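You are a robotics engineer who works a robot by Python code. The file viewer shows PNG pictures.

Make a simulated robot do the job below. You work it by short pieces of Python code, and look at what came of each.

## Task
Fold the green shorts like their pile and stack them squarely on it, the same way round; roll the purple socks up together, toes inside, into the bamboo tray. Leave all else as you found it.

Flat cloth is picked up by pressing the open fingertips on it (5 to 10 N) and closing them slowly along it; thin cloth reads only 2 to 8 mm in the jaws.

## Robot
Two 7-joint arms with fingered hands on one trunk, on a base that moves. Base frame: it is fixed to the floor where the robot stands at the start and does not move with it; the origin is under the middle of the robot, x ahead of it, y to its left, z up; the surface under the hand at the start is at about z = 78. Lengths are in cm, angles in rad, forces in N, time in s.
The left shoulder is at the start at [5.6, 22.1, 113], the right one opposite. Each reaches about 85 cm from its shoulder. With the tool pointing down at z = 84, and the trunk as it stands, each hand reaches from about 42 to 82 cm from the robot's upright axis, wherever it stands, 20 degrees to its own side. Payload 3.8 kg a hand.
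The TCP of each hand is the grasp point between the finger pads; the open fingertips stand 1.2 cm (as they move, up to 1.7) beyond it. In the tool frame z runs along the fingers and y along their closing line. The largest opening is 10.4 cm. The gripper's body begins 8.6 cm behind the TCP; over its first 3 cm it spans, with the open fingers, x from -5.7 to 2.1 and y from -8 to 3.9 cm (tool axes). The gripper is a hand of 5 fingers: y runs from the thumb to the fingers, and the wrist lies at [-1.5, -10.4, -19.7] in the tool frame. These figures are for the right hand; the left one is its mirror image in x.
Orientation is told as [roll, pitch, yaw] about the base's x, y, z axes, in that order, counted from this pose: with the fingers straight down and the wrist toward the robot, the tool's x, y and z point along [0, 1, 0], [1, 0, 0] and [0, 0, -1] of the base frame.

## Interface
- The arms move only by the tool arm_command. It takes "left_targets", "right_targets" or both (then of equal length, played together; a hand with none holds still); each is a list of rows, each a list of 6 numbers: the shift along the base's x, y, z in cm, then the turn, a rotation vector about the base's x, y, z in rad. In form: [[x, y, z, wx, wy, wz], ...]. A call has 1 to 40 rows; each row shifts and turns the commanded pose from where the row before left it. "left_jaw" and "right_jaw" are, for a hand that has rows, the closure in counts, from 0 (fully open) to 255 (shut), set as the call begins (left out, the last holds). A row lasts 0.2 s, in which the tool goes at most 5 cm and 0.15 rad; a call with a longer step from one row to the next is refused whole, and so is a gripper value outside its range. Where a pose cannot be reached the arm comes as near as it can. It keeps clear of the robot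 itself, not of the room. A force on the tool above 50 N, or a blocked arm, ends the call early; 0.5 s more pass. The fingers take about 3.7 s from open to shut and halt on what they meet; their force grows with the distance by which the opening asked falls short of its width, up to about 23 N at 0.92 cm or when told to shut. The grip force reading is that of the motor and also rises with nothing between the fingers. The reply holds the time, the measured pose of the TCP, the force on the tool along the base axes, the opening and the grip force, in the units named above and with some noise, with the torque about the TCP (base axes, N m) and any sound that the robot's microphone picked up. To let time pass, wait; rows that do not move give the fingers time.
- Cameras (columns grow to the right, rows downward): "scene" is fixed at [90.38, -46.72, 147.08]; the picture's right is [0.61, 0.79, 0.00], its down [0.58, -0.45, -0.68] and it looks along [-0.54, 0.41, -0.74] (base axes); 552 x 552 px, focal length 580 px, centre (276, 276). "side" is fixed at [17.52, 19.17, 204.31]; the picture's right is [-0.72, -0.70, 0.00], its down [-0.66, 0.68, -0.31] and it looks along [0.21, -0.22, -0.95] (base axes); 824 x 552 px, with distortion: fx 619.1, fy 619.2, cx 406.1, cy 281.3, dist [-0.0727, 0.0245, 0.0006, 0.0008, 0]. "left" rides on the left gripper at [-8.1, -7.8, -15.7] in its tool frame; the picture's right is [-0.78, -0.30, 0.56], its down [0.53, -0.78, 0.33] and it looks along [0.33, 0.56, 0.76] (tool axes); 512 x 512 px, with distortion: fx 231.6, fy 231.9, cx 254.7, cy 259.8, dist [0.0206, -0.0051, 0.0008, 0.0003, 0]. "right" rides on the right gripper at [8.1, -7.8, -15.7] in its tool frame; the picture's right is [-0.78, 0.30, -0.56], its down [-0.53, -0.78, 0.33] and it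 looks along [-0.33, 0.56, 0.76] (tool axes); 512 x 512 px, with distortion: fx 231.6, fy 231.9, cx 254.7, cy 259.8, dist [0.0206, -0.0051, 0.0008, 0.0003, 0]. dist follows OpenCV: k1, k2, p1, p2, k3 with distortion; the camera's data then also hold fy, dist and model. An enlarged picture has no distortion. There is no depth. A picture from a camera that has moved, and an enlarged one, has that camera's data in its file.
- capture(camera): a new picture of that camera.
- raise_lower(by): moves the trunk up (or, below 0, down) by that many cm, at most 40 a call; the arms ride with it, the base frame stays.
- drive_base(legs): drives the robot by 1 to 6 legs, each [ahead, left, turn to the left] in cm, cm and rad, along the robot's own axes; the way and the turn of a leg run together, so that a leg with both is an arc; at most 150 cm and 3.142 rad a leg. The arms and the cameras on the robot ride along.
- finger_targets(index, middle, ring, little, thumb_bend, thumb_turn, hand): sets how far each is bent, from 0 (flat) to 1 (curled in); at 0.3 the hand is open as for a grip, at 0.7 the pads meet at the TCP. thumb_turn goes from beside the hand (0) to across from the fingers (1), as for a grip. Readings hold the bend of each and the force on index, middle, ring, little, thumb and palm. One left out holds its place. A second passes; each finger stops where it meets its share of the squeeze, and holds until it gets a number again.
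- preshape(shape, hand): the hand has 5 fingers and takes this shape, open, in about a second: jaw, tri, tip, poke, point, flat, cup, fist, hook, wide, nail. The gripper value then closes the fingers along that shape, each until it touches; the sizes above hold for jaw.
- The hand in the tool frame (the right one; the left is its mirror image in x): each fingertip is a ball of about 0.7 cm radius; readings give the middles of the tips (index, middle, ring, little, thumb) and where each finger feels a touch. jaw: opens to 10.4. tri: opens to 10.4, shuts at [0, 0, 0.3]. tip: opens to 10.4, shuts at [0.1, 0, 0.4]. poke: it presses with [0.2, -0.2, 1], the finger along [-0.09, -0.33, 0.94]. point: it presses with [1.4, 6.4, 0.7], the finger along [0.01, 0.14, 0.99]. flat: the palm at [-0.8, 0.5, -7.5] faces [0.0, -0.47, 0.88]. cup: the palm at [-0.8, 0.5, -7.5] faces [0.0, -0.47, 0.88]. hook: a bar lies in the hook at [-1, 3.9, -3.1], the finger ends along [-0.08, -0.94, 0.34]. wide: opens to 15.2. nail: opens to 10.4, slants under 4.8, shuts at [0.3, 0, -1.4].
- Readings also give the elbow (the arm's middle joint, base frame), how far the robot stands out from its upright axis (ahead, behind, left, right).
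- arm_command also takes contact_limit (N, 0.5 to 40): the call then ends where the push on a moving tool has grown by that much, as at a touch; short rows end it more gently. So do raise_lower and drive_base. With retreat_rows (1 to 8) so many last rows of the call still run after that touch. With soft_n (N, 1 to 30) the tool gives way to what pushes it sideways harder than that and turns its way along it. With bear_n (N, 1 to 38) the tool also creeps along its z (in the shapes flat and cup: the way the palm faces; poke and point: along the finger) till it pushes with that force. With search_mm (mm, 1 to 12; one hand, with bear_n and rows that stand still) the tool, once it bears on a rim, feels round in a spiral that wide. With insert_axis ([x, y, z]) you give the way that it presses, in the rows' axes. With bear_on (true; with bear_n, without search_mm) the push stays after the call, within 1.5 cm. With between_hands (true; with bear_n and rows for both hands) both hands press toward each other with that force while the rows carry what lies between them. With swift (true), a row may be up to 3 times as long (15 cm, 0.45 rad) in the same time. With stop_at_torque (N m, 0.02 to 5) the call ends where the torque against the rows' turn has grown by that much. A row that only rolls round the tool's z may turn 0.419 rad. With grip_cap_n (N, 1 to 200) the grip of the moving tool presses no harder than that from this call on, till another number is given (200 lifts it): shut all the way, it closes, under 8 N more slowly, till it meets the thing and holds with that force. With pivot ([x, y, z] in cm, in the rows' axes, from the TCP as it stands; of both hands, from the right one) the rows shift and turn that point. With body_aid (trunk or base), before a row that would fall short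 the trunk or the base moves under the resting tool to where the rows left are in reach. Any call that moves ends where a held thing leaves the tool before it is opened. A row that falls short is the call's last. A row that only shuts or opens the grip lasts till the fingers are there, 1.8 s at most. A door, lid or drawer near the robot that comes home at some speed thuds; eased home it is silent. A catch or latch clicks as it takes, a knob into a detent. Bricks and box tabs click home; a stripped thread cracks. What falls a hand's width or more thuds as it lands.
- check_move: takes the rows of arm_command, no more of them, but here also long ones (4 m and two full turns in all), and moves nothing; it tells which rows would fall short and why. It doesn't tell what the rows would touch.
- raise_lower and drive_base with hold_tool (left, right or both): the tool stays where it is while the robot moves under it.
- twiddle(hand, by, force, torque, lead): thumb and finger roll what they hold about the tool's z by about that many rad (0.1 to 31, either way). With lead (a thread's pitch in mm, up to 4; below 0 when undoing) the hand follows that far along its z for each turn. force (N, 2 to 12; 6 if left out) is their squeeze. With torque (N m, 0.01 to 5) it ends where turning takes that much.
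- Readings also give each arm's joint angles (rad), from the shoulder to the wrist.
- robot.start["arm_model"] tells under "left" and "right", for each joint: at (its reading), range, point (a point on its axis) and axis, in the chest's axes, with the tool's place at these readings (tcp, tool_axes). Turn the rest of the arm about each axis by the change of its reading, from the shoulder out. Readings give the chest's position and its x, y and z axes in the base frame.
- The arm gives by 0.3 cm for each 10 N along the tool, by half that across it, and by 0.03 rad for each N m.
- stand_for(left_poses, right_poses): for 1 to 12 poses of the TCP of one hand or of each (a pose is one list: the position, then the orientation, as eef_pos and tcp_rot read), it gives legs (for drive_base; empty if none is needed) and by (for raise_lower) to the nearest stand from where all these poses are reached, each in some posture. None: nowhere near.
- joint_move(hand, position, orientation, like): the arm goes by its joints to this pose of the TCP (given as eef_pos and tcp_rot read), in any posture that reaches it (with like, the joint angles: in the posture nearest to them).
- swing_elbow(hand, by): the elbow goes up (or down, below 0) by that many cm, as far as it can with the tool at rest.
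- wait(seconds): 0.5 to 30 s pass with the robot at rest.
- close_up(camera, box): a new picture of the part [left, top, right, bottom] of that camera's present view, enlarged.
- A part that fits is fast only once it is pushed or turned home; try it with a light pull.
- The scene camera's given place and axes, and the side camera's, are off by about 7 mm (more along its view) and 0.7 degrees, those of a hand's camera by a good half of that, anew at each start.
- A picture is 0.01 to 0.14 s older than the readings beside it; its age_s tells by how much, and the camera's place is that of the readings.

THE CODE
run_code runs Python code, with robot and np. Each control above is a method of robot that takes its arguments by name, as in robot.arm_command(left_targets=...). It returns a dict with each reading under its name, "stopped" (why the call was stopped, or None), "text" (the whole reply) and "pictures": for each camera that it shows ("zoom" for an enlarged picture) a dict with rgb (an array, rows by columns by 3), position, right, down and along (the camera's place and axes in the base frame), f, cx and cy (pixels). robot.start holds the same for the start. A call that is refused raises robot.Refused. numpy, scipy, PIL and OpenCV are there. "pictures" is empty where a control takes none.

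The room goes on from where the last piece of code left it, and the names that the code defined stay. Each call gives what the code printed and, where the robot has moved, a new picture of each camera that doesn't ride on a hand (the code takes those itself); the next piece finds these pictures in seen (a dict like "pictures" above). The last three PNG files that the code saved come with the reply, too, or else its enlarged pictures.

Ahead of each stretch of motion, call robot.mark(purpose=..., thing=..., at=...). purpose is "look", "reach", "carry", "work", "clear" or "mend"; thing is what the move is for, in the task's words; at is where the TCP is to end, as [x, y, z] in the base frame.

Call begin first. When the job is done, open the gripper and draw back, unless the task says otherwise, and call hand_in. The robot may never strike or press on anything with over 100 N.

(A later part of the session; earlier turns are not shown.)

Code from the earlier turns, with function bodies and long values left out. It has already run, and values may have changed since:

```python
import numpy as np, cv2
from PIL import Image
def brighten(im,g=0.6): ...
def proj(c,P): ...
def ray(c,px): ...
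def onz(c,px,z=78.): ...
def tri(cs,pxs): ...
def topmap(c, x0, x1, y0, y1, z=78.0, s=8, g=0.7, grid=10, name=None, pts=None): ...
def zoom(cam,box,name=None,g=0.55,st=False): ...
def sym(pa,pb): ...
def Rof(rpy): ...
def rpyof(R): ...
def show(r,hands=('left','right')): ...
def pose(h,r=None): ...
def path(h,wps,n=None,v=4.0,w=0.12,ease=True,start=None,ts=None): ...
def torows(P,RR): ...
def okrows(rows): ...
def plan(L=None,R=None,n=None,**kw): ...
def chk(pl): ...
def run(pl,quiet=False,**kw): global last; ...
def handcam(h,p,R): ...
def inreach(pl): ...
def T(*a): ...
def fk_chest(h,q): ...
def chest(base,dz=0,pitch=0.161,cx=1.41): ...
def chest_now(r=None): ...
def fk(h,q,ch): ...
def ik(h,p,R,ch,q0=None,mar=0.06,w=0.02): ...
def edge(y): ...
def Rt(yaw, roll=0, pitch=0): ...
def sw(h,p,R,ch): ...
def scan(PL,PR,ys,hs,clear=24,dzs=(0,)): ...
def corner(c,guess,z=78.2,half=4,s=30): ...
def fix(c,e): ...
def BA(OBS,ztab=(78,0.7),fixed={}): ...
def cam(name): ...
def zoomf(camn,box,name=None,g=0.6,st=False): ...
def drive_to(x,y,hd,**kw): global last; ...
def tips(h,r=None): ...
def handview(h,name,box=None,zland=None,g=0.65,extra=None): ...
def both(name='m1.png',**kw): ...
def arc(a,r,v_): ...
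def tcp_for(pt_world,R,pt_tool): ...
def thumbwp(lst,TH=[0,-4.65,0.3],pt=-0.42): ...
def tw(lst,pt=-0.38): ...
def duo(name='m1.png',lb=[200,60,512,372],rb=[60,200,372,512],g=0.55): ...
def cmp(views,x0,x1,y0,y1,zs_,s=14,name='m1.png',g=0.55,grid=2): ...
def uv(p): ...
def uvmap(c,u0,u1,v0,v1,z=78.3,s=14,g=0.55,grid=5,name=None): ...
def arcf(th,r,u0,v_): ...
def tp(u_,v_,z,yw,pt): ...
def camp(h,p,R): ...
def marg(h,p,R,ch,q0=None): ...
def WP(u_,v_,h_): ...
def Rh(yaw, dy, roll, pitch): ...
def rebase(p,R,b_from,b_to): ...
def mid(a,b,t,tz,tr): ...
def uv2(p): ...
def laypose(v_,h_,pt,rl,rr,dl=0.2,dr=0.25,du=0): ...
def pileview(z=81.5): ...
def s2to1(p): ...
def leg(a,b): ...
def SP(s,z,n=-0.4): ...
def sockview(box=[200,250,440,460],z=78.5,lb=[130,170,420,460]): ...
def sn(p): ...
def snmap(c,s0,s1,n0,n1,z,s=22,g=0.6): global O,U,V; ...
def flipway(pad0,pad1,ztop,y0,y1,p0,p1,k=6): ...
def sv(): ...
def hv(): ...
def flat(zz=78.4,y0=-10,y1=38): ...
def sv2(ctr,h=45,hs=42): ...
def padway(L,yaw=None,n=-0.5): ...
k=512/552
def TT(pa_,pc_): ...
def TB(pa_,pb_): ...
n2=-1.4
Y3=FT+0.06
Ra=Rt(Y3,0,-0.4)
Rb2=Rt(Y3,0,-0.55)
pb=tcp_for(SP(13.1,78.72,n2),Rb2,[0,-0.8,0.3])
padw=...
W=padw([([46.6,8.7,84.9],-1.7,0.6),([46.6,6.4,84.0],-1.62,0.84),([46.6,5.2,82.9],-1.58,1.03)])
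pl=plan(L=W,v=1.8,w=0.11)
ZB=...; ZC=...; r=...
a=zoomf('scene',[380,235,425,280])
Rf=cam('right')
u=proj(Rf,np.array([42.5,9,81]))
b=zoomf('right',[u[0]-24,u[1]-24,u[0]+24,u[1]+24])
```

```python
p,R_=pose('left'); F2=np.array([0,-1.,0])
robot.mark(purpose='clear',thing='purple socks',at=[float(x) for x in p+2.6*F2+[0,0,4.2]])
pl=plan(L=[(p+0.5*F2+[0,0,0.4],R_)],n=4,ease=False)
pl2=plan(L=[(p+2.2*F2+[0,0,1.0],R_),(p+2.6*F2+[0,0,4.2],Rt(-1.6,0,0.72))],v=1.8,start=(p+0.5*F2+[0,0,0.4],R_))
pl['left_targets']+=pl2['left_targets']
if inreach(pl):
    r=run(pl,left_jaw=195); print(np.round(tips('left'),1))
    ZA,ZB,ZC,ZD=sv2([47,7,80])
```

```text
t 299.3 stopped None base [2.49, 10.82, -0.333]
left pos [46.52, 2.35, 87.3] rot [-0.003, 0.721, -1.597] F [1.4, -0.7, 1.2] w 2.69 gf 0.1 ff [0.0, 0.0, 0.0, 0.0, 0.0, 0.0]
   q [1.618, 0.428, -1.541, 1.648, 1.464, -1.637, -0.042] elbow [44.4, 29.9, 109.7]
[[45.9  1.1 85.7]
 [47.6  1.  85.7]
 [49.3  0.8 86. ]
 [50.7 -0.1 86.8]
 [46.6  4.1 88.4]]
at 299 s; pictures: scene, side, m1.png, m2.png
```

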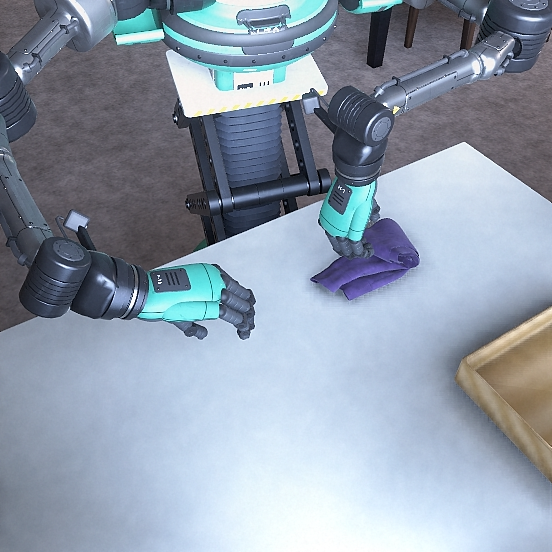

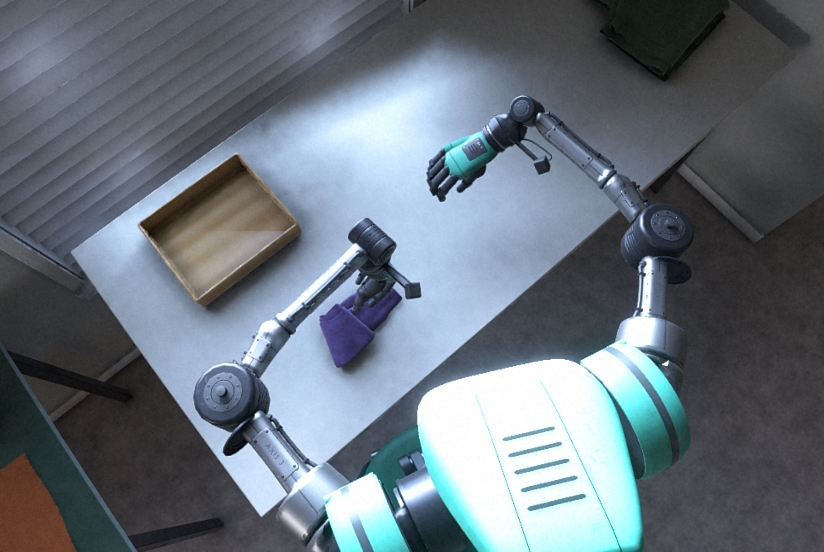

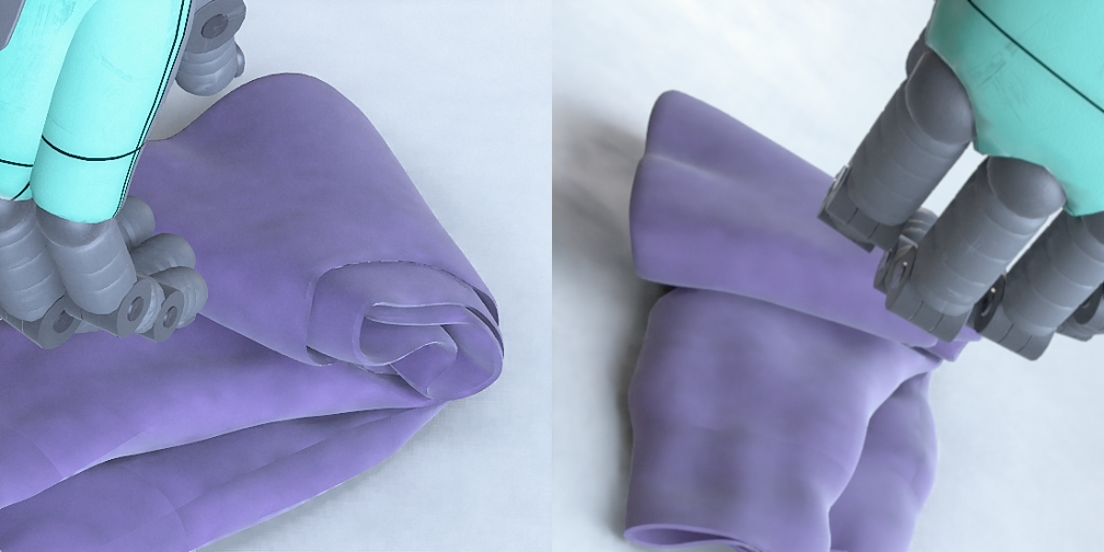

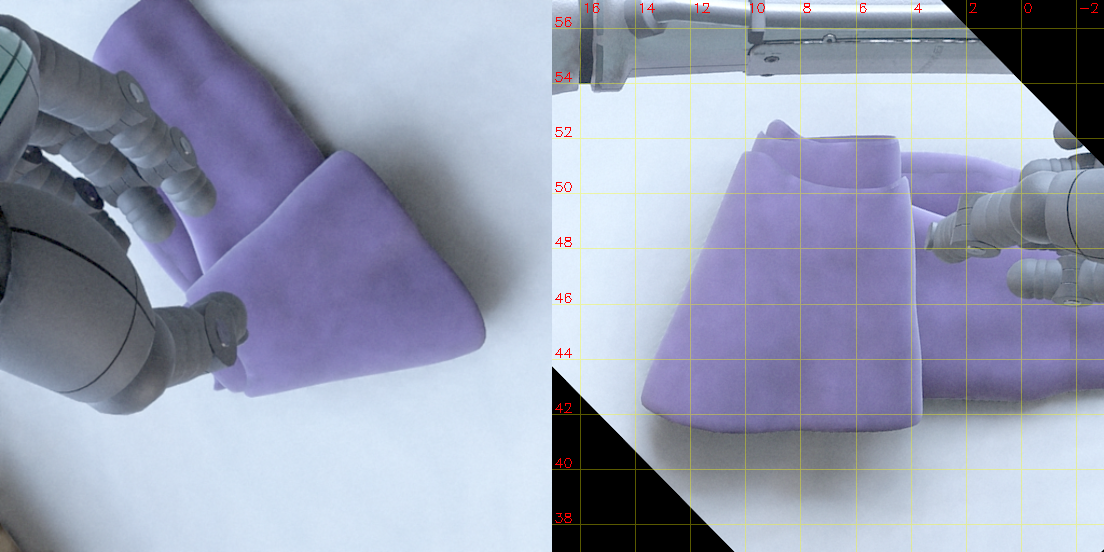

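```python
Y4=-1.85; F4=np.array([np.cos(Y4),np.sin(Y4),0]); Ra=Rt(Y4,0,-0.55)
th=np.array([46.7,13.45,78.78]); pa=tcp_for(th,Ra,[0,-2.7,0.3]); print(pa)
wp=[(np.array([46.3,8.5,86.6]),Rt(-1.7,0,0.1)),(pa-0.7*F4+[0,0,3.9],Rt(Y4,0,-0.48)),(pa-0.15*F4+[0,0,1.5],Ra)]
pl=plan(L=wp,v=2.5,w=0.13)
pe=tcp_for([46.8,-1.3,83.2],Rt(-1.3,0,1.03),[0,0,0.35])
test=plan(L=wp+[(pa,Ra),(np.array([46.4,4.5,85.4]),Rt(-1.58,0,0.3)),(pe,Rt(-1.3,0,1.03)),(pe+[0.7,-2.5,1],Rt(-1.3,0,1.03))],v=8,w=0.3)
print(inreach(test))
if inreach(pl):
    robot.mark(purpose='reach',thing='purple socks, rear of the roll',at=[float(x) for x in pa])
    r=run(pl,left_jaw=158); print(np.round(tips('left'),1))
    ZA,ZB,ZC,ZD=sv2([47,7,80])
    Image.fromarray(topmap(ZC,38,54,2,18,z=79.3,s=34,grid=2,g=0.5)).save('m3.png')
```

```text
[46.10885615 11.38805504 80.44701287]
True
t 302.6 stopped None base [2.49, 10.82, -0.333]
left pos [46.22, 11.48, 81.96] rot [-0.001, -0.548, -1.854] F [-0.3, -1.2, -0.6] w 4.03 gf 0.0 ff [0.0, 0.0, 0.0, 0.1, 0.0, 0.1]
   q [0.93, 1.251, -1.213, 1.834, 2.574, -0.864, -1.691] elbow [32.5, 52.39, 105.01]
[[44.9  9.2 83. ]
 [46.6  8.8 83.2]
 [48.3  8.5 83.4]
 [49.7  8.5 84.6]
 [46.9 13.6 80.2]]
at 303 s; pictures: scene, side, m1.png, m2.png, m3.png
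```

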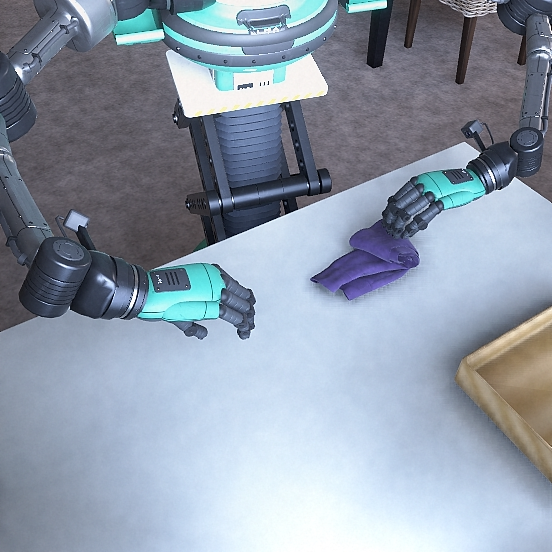

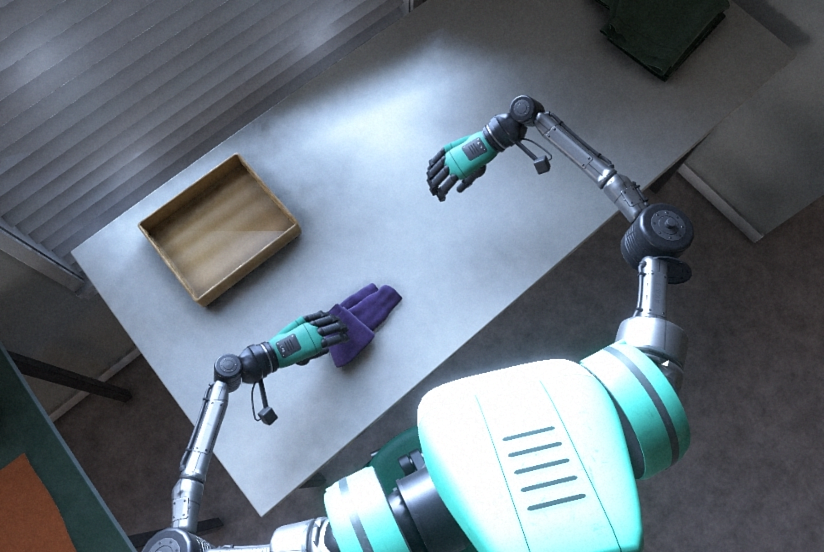

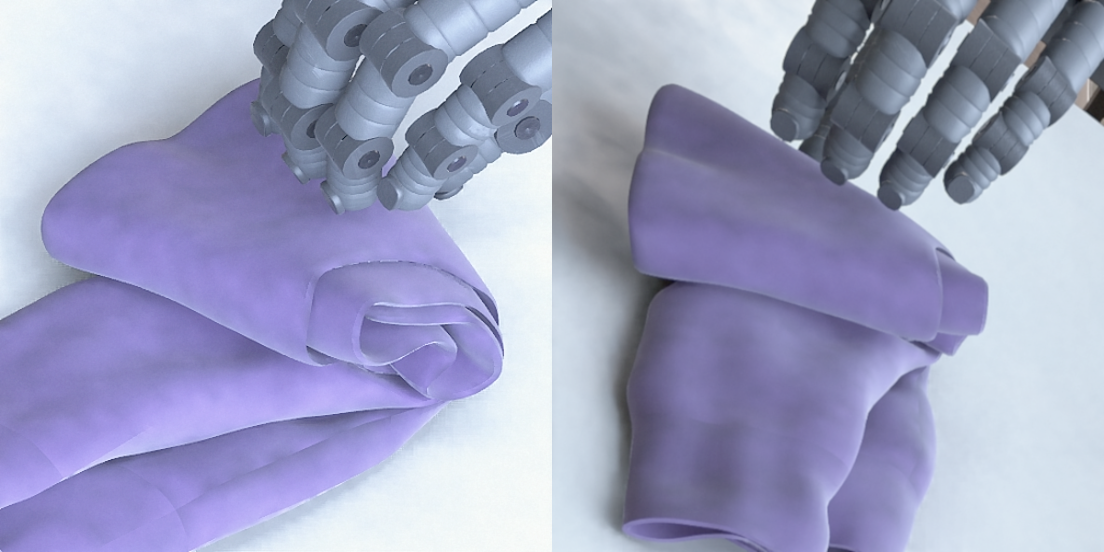

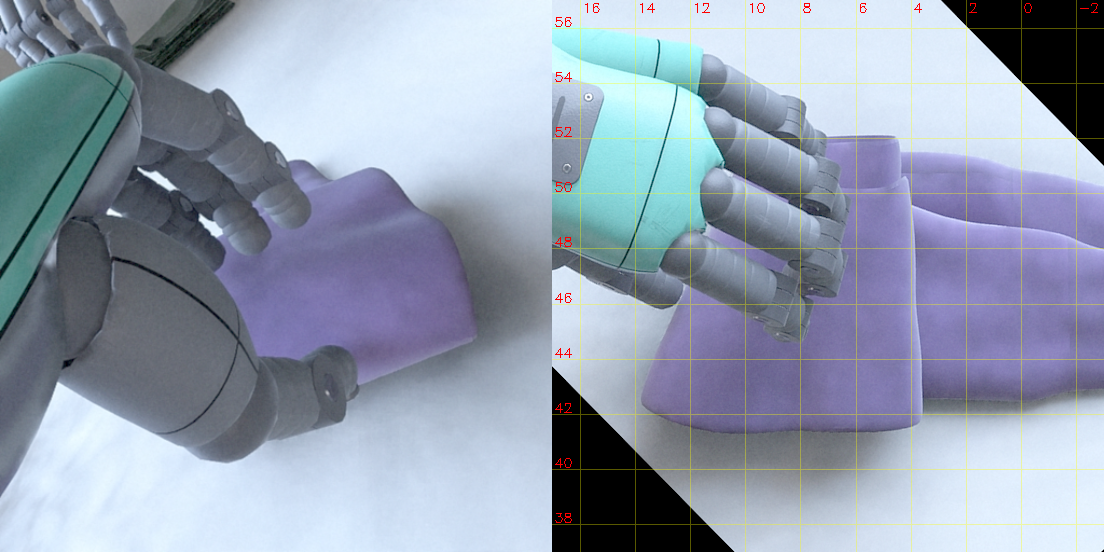

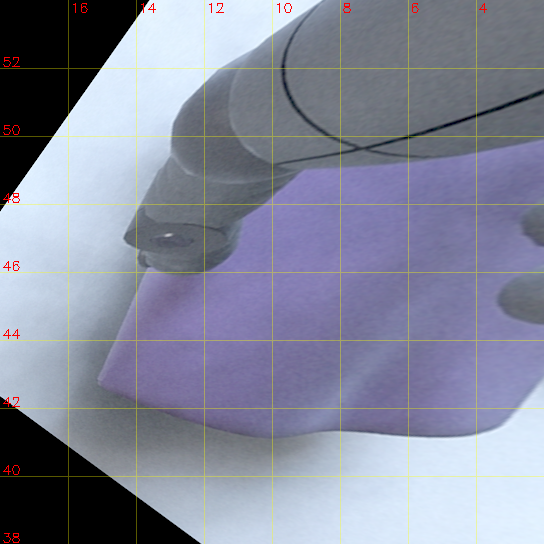

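```python
pl=plan(L=[(pa,Ra)],n=3,ease=False); r=run(pl,quiet=True); print(np.round(tips('left'),1),r['left_contact_force'],r['left_finger forces'])
Rb2=Rt(Y4,0,-0.58)
pb=tcp_for([45.85,10.25,78.75],Rb2,[0,-0.8,0.3]); print(pb)
pl=plan(L=[(pb,Rb2)],n=7,ease=False); pl['left_targets']+= [[0.]*6]*3
if inreach(pl):
    r=run(pl,left_jaw=255); print(np.round(tips('left'),1))
    p,R_=pose('left'); print(p+R_@np.array([0,0,0.35]))
    a=zoomf('scene',[350,205,440,295]); Image.fromarray(brighten(a['rgb'],0.7)).save('m3.png')
    W=padw([([45.7,9.2,81.8],Y4+0.02,-0.33),([45.7,7.2,84.0],Y4+0.1,-0.02),([45.8,4.6,84.9],Y4+0.22,0.32)])
    pl=plan(L=W,v=2.0,w=0.11)
    if inreach(pl):
        robot.mark(purpose='work',thing='purple socks, last half-turn onto the cuffs',at=[46.3,-1.3,83.3])
        r=run(pl)
        ZA,ZB,ZC,ZD=sv2([47,4,81])
```

```text
[[44.9  9.1 81.5]
 [46.6  8.8 81.6]
 [48.2  8.4 81.9]
 [49.6  8.4 83. ]
 [46.8 13.5 78.7]] [-0.8, -1.0, -0.1] [0.1, 0.0, 0.0, 0.0, 0.0, 0.0]
[45.71089226  9.7647839  79.43935794]
t 306.4 stopped None base [2.49, 10.81, -0.333]
left pos [45.59, 9.6, 79.79] rot [0.0, -0.59, -1.85] F [-1.3, -1.8, 7.2] w 0.31 gf 23.4 ff [0.1, 0.0, 0.0, 0.0, 0.0, 0.1]
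   q [0.869, 1.18, -1.206, 1.789, 2.595, -0.834, -1.759] elbow [32.91, 51.31, 103.0]
[[45.2  8.8 79.9]
 [46.5  8.6 79.9]
 [48.3  8.4 80. ]
 [49.9  8.9 80.9]
 [45.9 10.5 78.8]]
[45.53633531  9.41281438 79.49917076]
t 309.8 stopped None base [2.49, 10.82, -0.333]
left pos [45.95, 4.66, 84.88] rot [0.0, 0.327, -1.625] F [0.9, -0.2, -0.1] w 0.0 gf 23.2 ff [0.0, 0.0, 0.1, 0.0, 0.1, 0.0]
   q [1.531, 0.798, -1.52, 1.96, 1.447, -1.22, -0.138] elbow [42.21, 40.61, 108.61]
at 311 s; pictures: scene, side, m3.png, m1.png, m2.png
```

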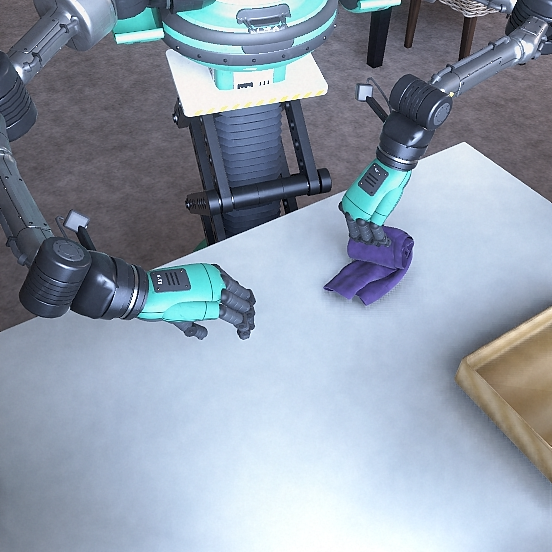

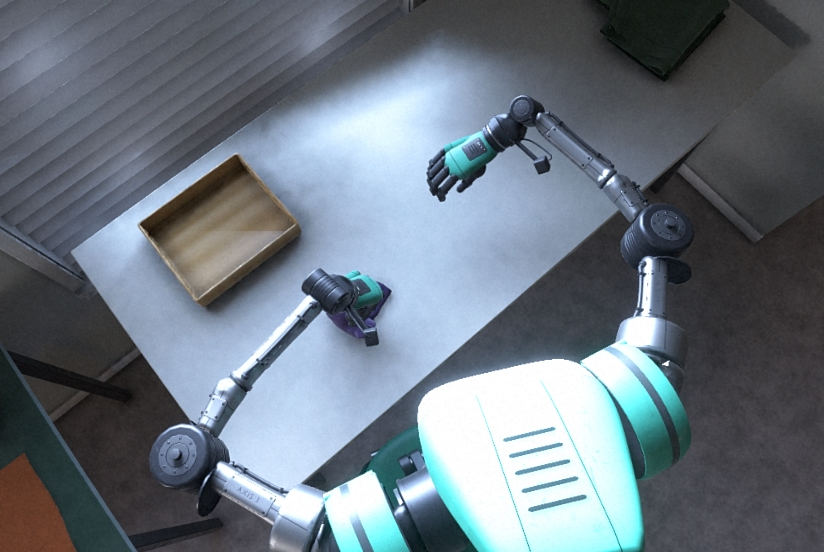

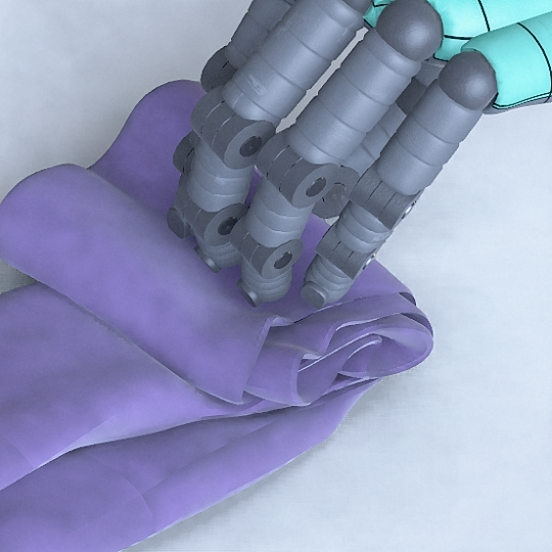

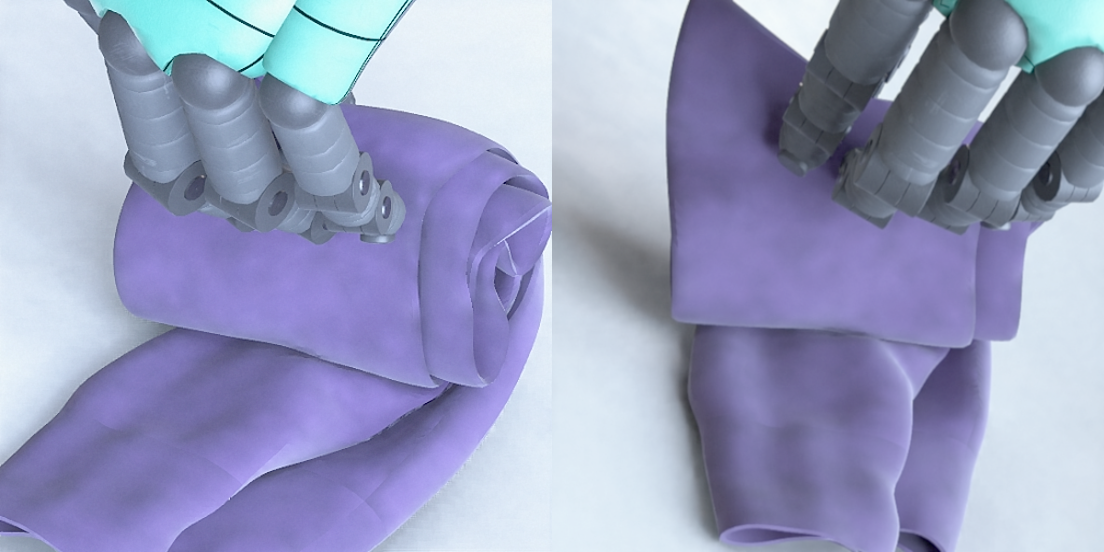

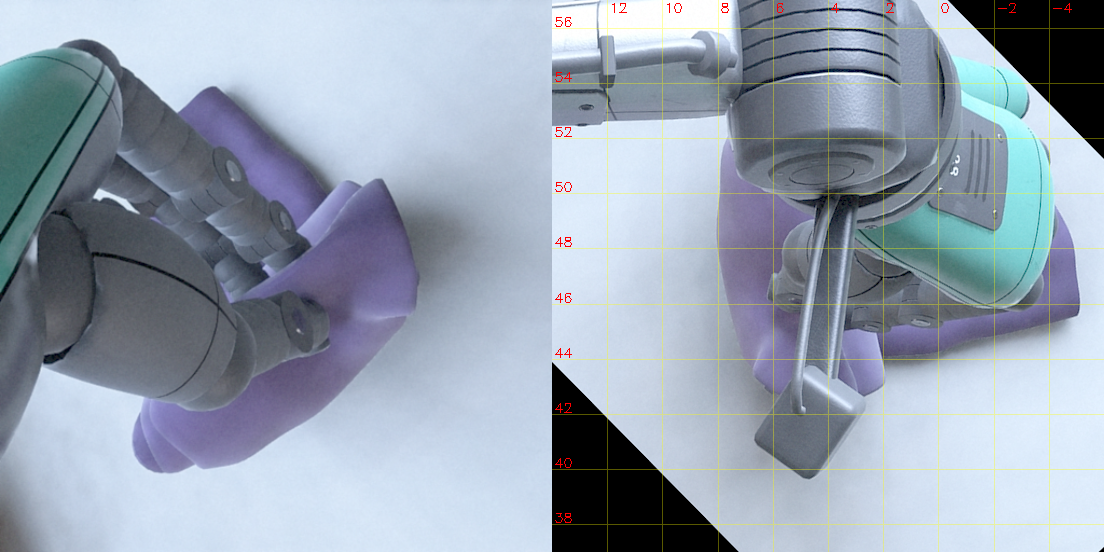

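```python
W=padw([([46.5,1.9,84.9],-1.48,0.6),([47.1,-0.4,84.0],-1.36,0.84),([47.5,-1.5,82.9],-1.3,1.03)])
pl=plan(L=W,v=1.8,w=0.11)
if inreach(pl):
    r=run(pl)
    ZA,ZB,ZC,ZD=sv2([48,1.5,80.5])
```

```text
t 313.9 stopped None base [2.49, 10.82, -0.333]
left pos [47.52, -1.84, 83.04] rot [-0.004, 1.028, -1.306] F [1.7, -1.2, 1.4] w 0.0 gf 23.4 ff [0.0, 0.0, 0.1, 0.0, 0.0, 0.0]
   q [1.593, 0.014, -1.702, 1.004, 1.538, -1.766, 0.035] elbow [41.7, 18.1, 108.41]
at 315 s; pictures: scene, side, m1.png, m2.png
```

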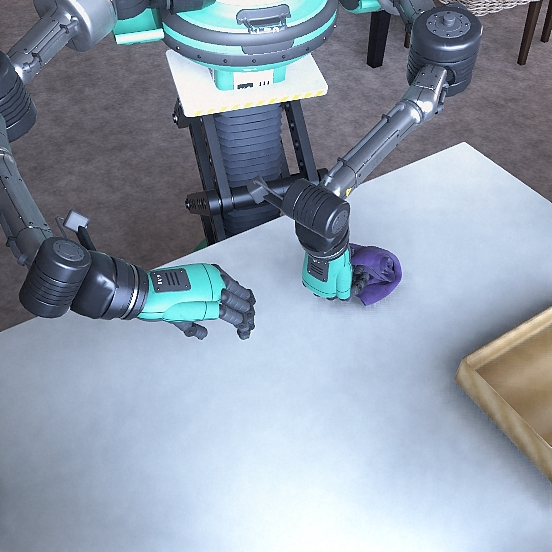

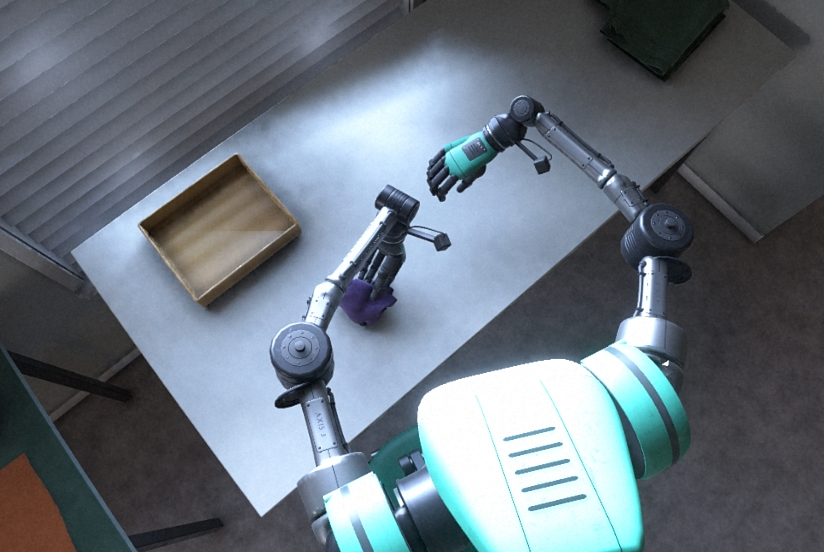

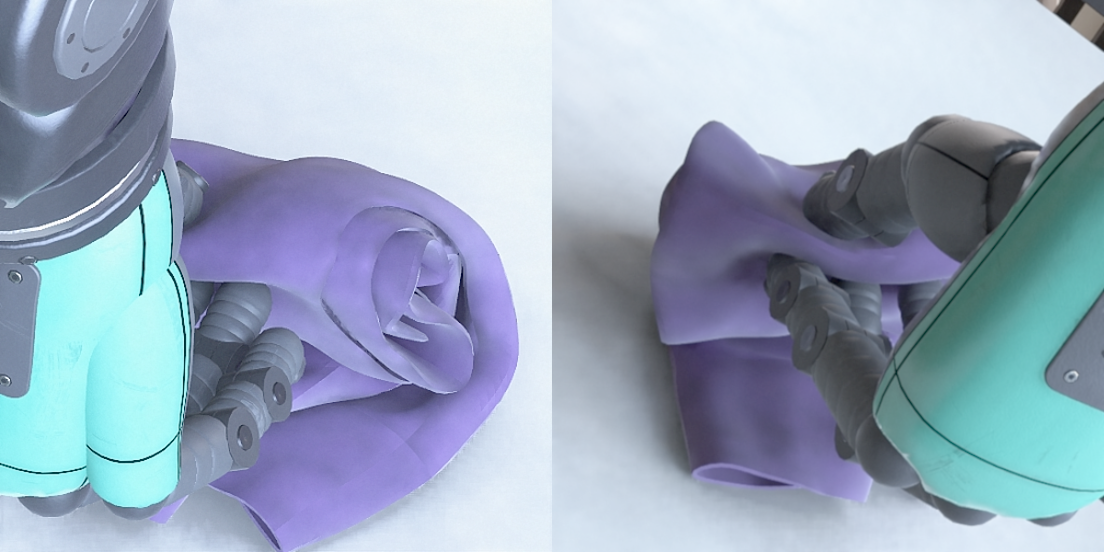

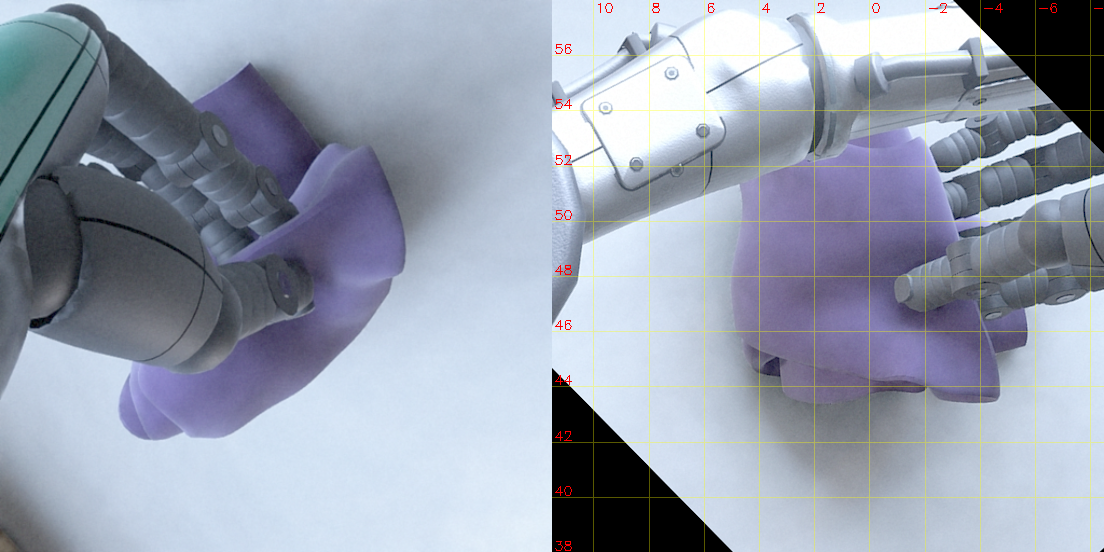

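```python
p,R_=pose('left'); F2=np.array([np.cos(-1.3),np.sin(-1.3),0])
robot.mark(purpose='clear',thing='purple socks',at=[float(x) for x in p+2.9*F2+[0,0,4.5]])
pl=plan(L=[(p+0.7*F2+[0,0,0.1],R_)],n=4,ease=False)
pl2=plan(L=[(p+2.6*F2+[0,0,0.6],R_),(p+3.1*F2+[0,0,4.5],Rt(-1.25,0,0.7))],v=1.8,start=(p+0.7*F2+[0,0,0.1],R_))
pl['left_targets']+=pl2['left_targets']
if inreach(pl):
    r=run(pl,left_jaw=195); print(np.round(tips('left'),1))
    ZA,ZB,ZC,ZD=sv2([48.5,0.5,80])
```

```text
t 317.6 stopped None base [2.49, 10.81, -0.333]
left pos [48.35, -4.84, 87.57] rot [-0.003, 0.7, -1.248] F [1.1, -1.2, 0.8] w 2.52 gf 0.0 ff [0.0, 0.0, 0.0, 0.0, 0.1, 0.1]
   q [1.667, 0.201, -1.585, 1.292, 1.529, -1.58, 0.18] elbow [43.71, 23.19, 111.0]
[[48.2 -6.3 85.9]
 [49.7 -5.6 86. ]
 [51.4 -5.4 86.2]
 [53.1 -5.7 87.2]
 [47.8 -3.2 88.7]]
at 318 s; pictures: scene, side, m1.png, m2.png
```

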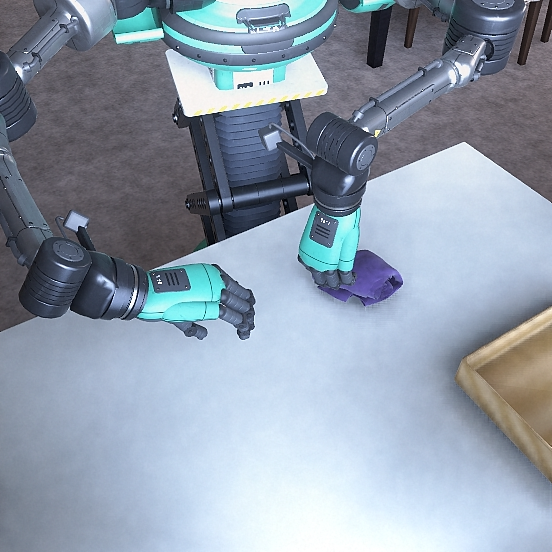

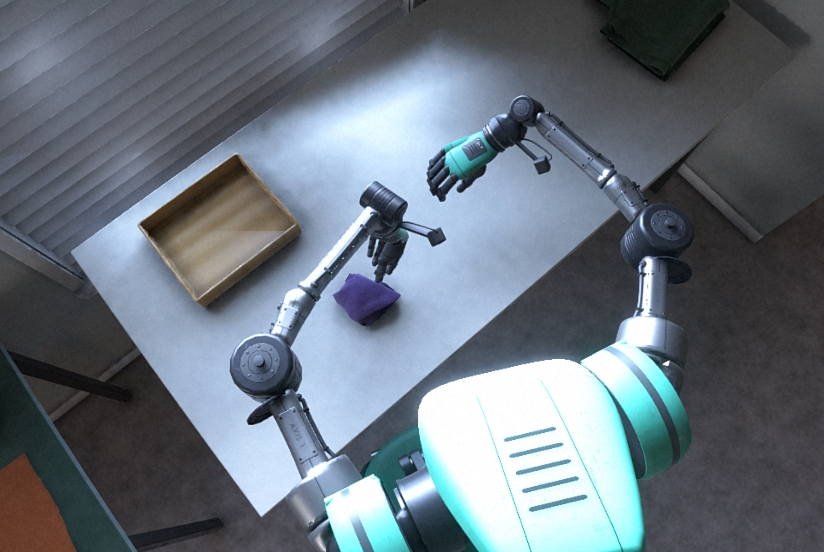

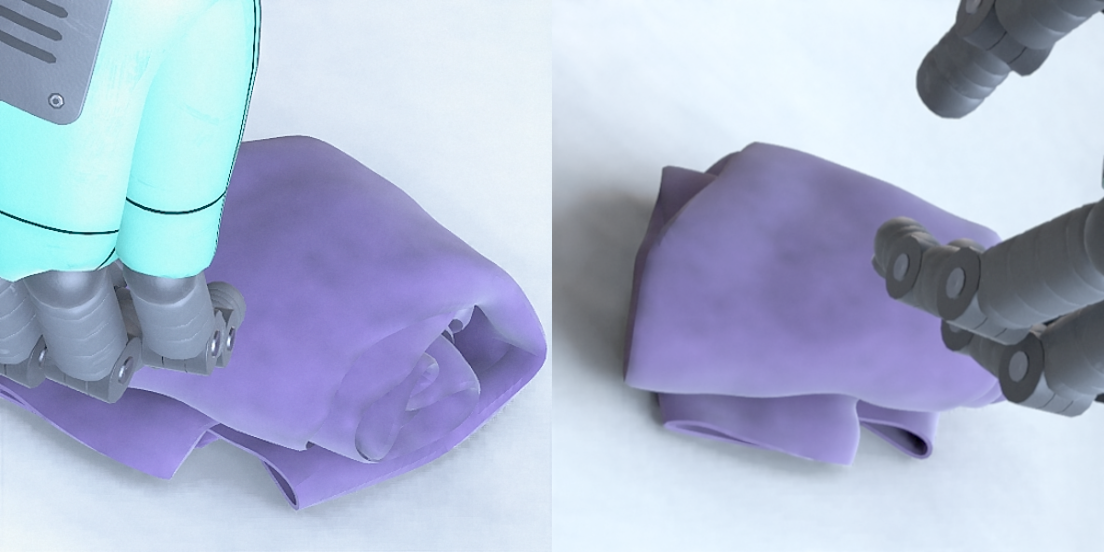

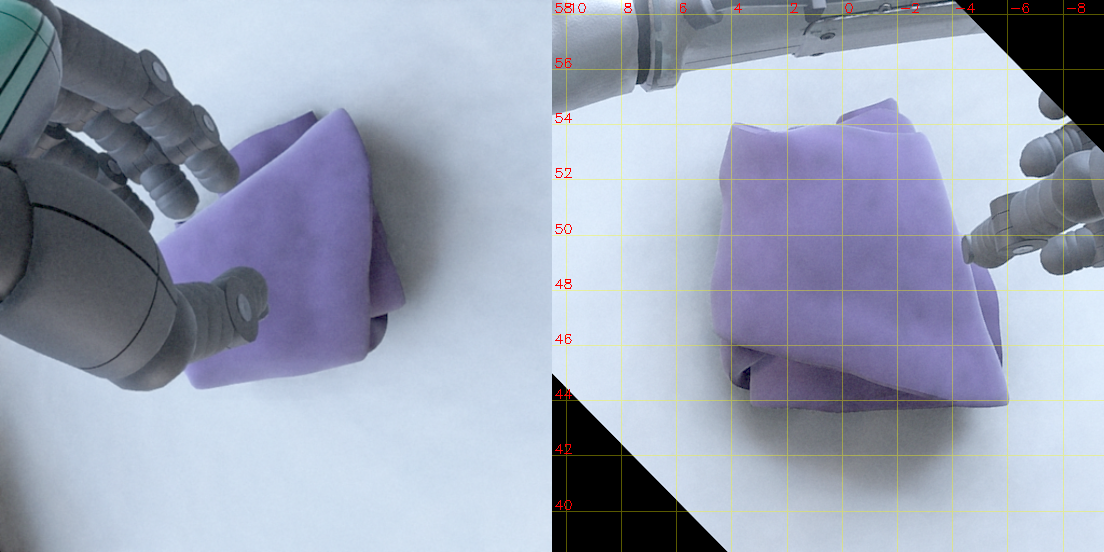

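```python
d=zoomf('side',[120,130,330,330]); Image.fromarray(np.hstack([topmap(d,64,104,-10,30,z=84,s=14,grid=5,g=0.6),topmap(d,64,104,-10,30,z=78.3,s=14,grid=5,g=0.6)])).save('m1.png')
Rg=Rt(0.05,0,0); pg=np.array([48.8,-1.7,79.3])
pl=plan(L=[(pg+[0,-0.5,7.2],Rt(-0.5,0,0.25)),(pg+[0,0,5.5],Rg),(pg,Rg),(pg+[3,1,14],Rg),(np.array([80,8,93.]),Rt(-0.1,0,0)),(np.array([82,10,80.]),Rt(-0.1,0,0))],v=8,w=0.3)
print(len(pl['left_targets']),robot.check_move(**pl)['text'][:600])
```

```text
35 every row is in reach
left fingertips at the last pose, as now bent (base frame): [[83.9, 9.2, 79.6], [84.0, 10.9, 79.6], [84.3, 12.5, 80.0], [84.5, 14.0, 81.2], [80.0, 10.2, 79.7]]
at 318 s; pictures: scene, side, m1.png
```

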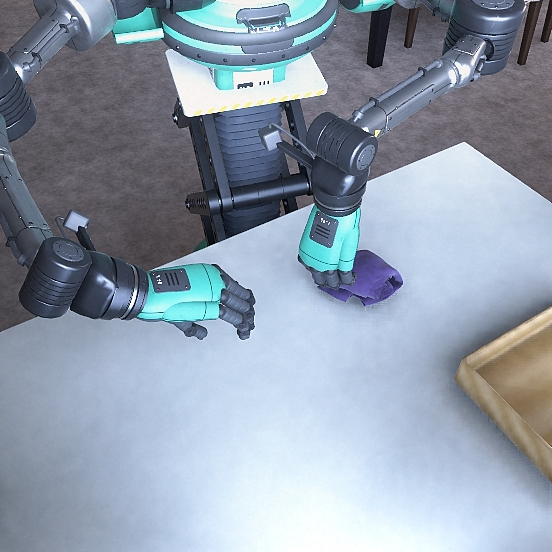

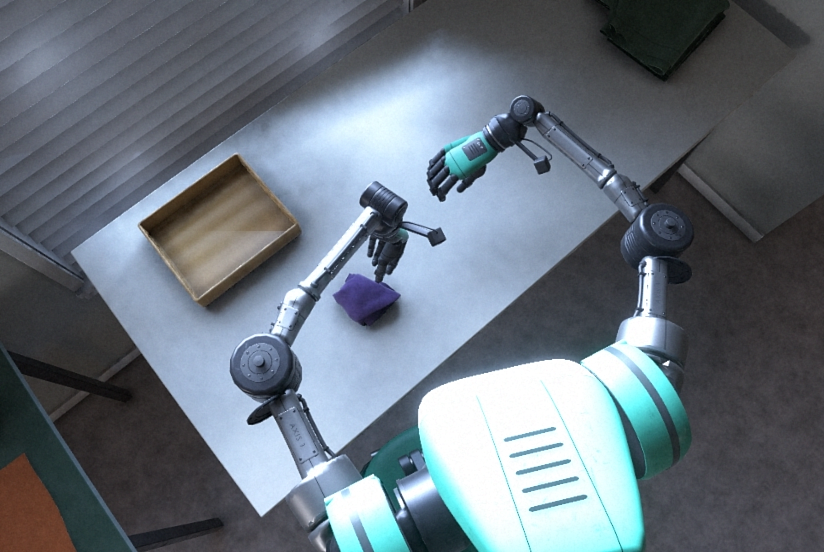

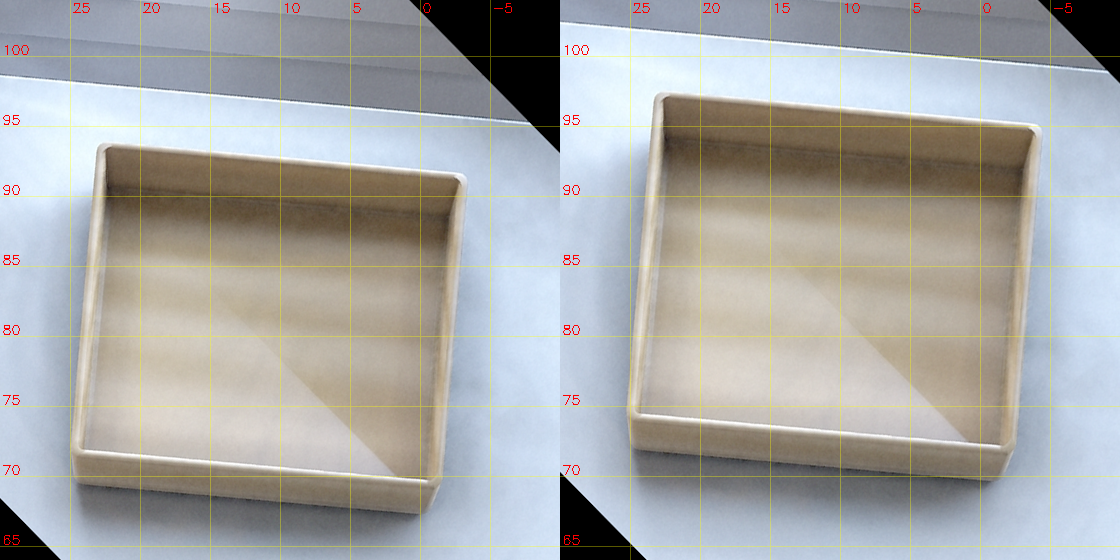

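```python
robot.mark(purpose='reach',thing='rolled purple socks',at=[float(x) for x in pg])
pl=plan(L=[(pg+[0,-0.8,7.2],Rt(-0.5,0,0.25)),(pg+[0,0,5.3],Rg),(pg+[0,0,2.5],Rg),(pg+[0,0,0.9],Rg)],v=1.8,w=0.13)
if inreach(pl):
    r=run(pl)
    r=robot.arm_command(left_targets=[[0.]*6]*5,bear_n=6); last=r; show(r,['left']); print(np.round(tips('left'),1))
    ZA,ZB,ZC,ZD=sv2([48.5,0.0,80])
```

```text
t 321.6 stopped None base [2.49, 10.82, -0.333]
left pos [48.9, -1.69, 80.62] rot [0.0, -0.003, 0.051] F [0.8, -0.2, 9.4] w 2.41 gf 0.0 ff [0.0, 0.0, 0.0, 0.1, 0.0, 0.0]
   q [1.55, 0.457, -1.761, 1.92, 0.709, -1.6, 1.939] elbow [43.99, 30.9, 107.41]
t 322.7 stopped None base [2.49, 10.82, -0.333]
left pos [48.87, -1.69, 80.77] rot [0.002, -0.002, 0.049] F [0.4, -0.4, 7.0] w 2.43 gf 0.1 ff [0.0, 0.1, 0.0, 0.0, 0.0, 0.1]
   q [1.553, 0.459, -1.759, 1.923, 0.712, -1.604, 1.936] elbow [44.01, 30.99, 107.39]
[[50.9 -2.2 80.4]
 [50.6 -0.5 80.4]
 [50.8  1.2 80.6]
 [50.7  2.6 82. ]
 [46.8 -1.8 80.5]]
at 323 s; pictures: scene, side, m1.png, m2.png
```

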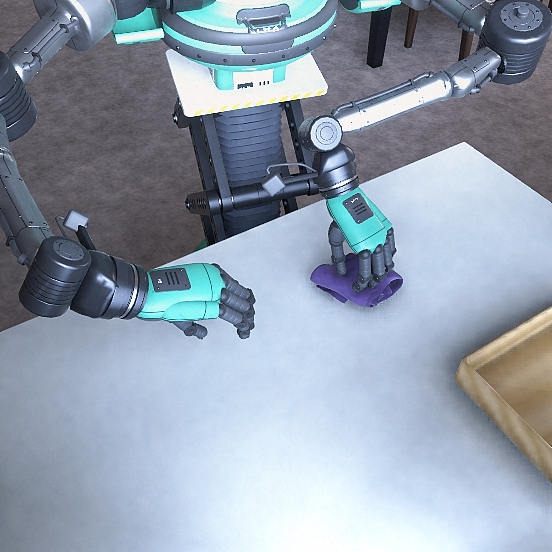

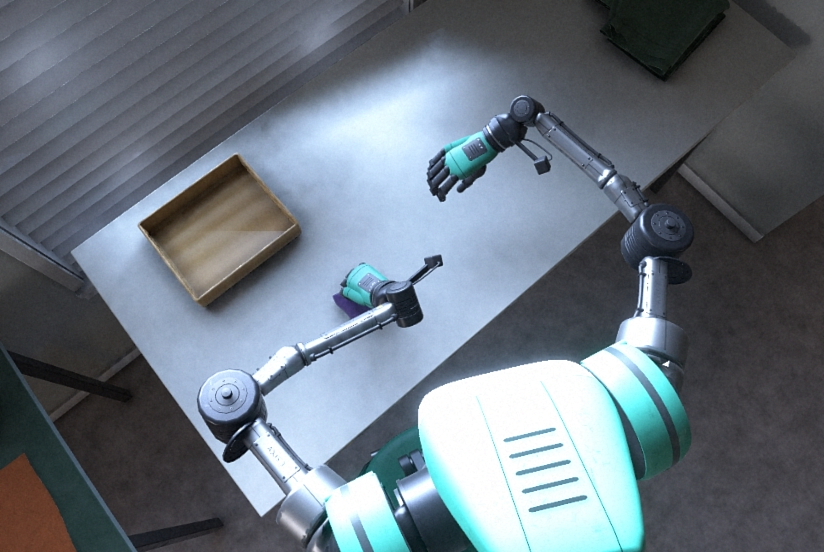

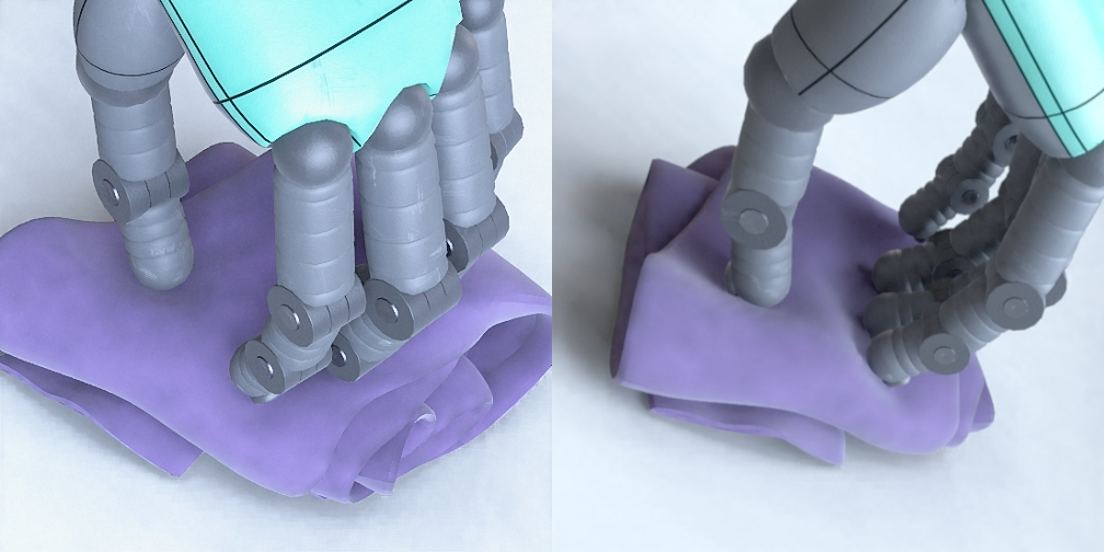

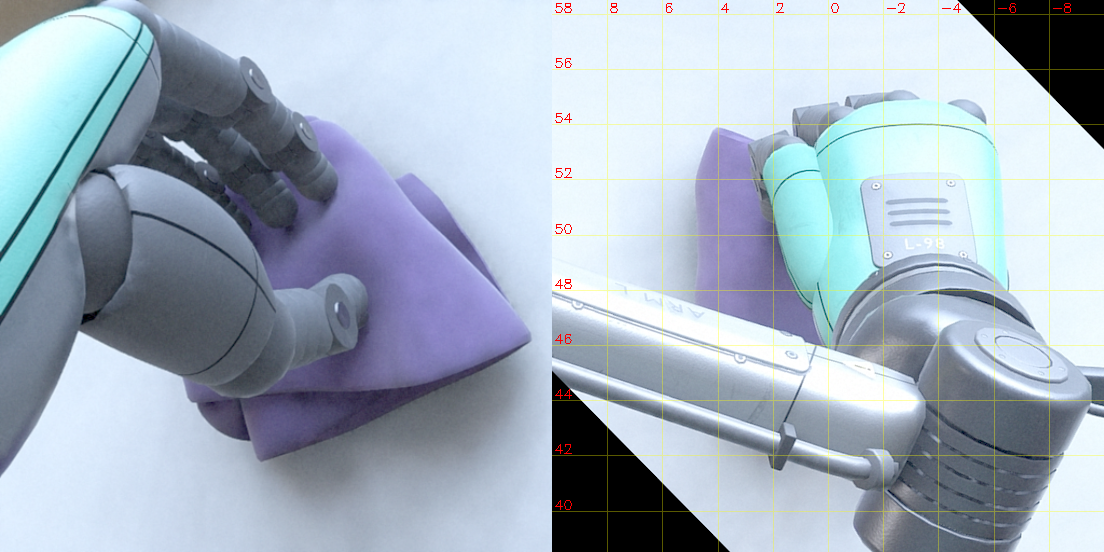

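```python
r=robot.arm_command(left_targets=[[0.]*6]*3,bear_n=10); last=r; show(r,['left'])
r=robot.arm_command(left_targets=[[0.]*6]*7,bear_n=10,left_jaw=255); last=r; show(r,['left']); print(np.round(tips('left'),1))
p,R_=pose('left')
robot.mark(purpose='carry',thing='rolled purple socks',at=[81.7,9.3,81.5])
pl=plan(L=[(p+[0,0,5.0],R_)],v=1.2)
r=run(pl)
ZA,ZB,ZC,ZD=sv2([48.5,0.0,82.5])
```

```text
t 323.8 stopped None base [2.49, 10.82, -0.333]
left pos [48.9, -1.68, 80.62] rot [0.0, -0.003, 0.049] F [0.2, -0.7, 8.3] w 2.42 gf 0.0 ff [0.0, 0.0, 0.1, 0.0, 0.0, 0.0]
   q [1.55, 0.459, -1.759, 1.922, 0.709, -1.602, 1.937] elbow [44.01, 30.99, 107.39]
t 326.9 stopped None base [2.49, 10.82, -0.333]
left pos [48.85, -1.67, 80.6] rot [0.0, -0.004, 0.051] F [0.3, -0.4, 9.6] w 0.37 gf 23.3 ff [0.1, 0.0, 0.0, 0.0, 0.1, 0.0]
   q [1.548, 0.459, -1.759, 1.922, 0.707, -1.6, 1.937] elbow [44.01, 31.0, 107.3]
[[49.6 -2.4 80.1]
 [49.7 -0.5 80.4]
 [49.   1.  80.7]
 [49.1  2.7 81.9]
 [48.3 -1.8 80.5]]
t 328.7 stopped None base [2.49, 10.82, -0.333]
left pos [48.82, -1.67, 85.08] rot [0.0, 0.004, 0.049] F [-0.3, -1.2, -0.3] w 0.0 gf 22.9 ff [0.0, 0.0, 0.1, 0.0, 0.1, 0.0]
   q [1.599, 0.482, -1.677, 1.974, 0.785, -1.672, 1.892] elbow [44.19, 31.51, 108.9]
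at 329 s; pictures: scene, side, m1.png, m2.png
```

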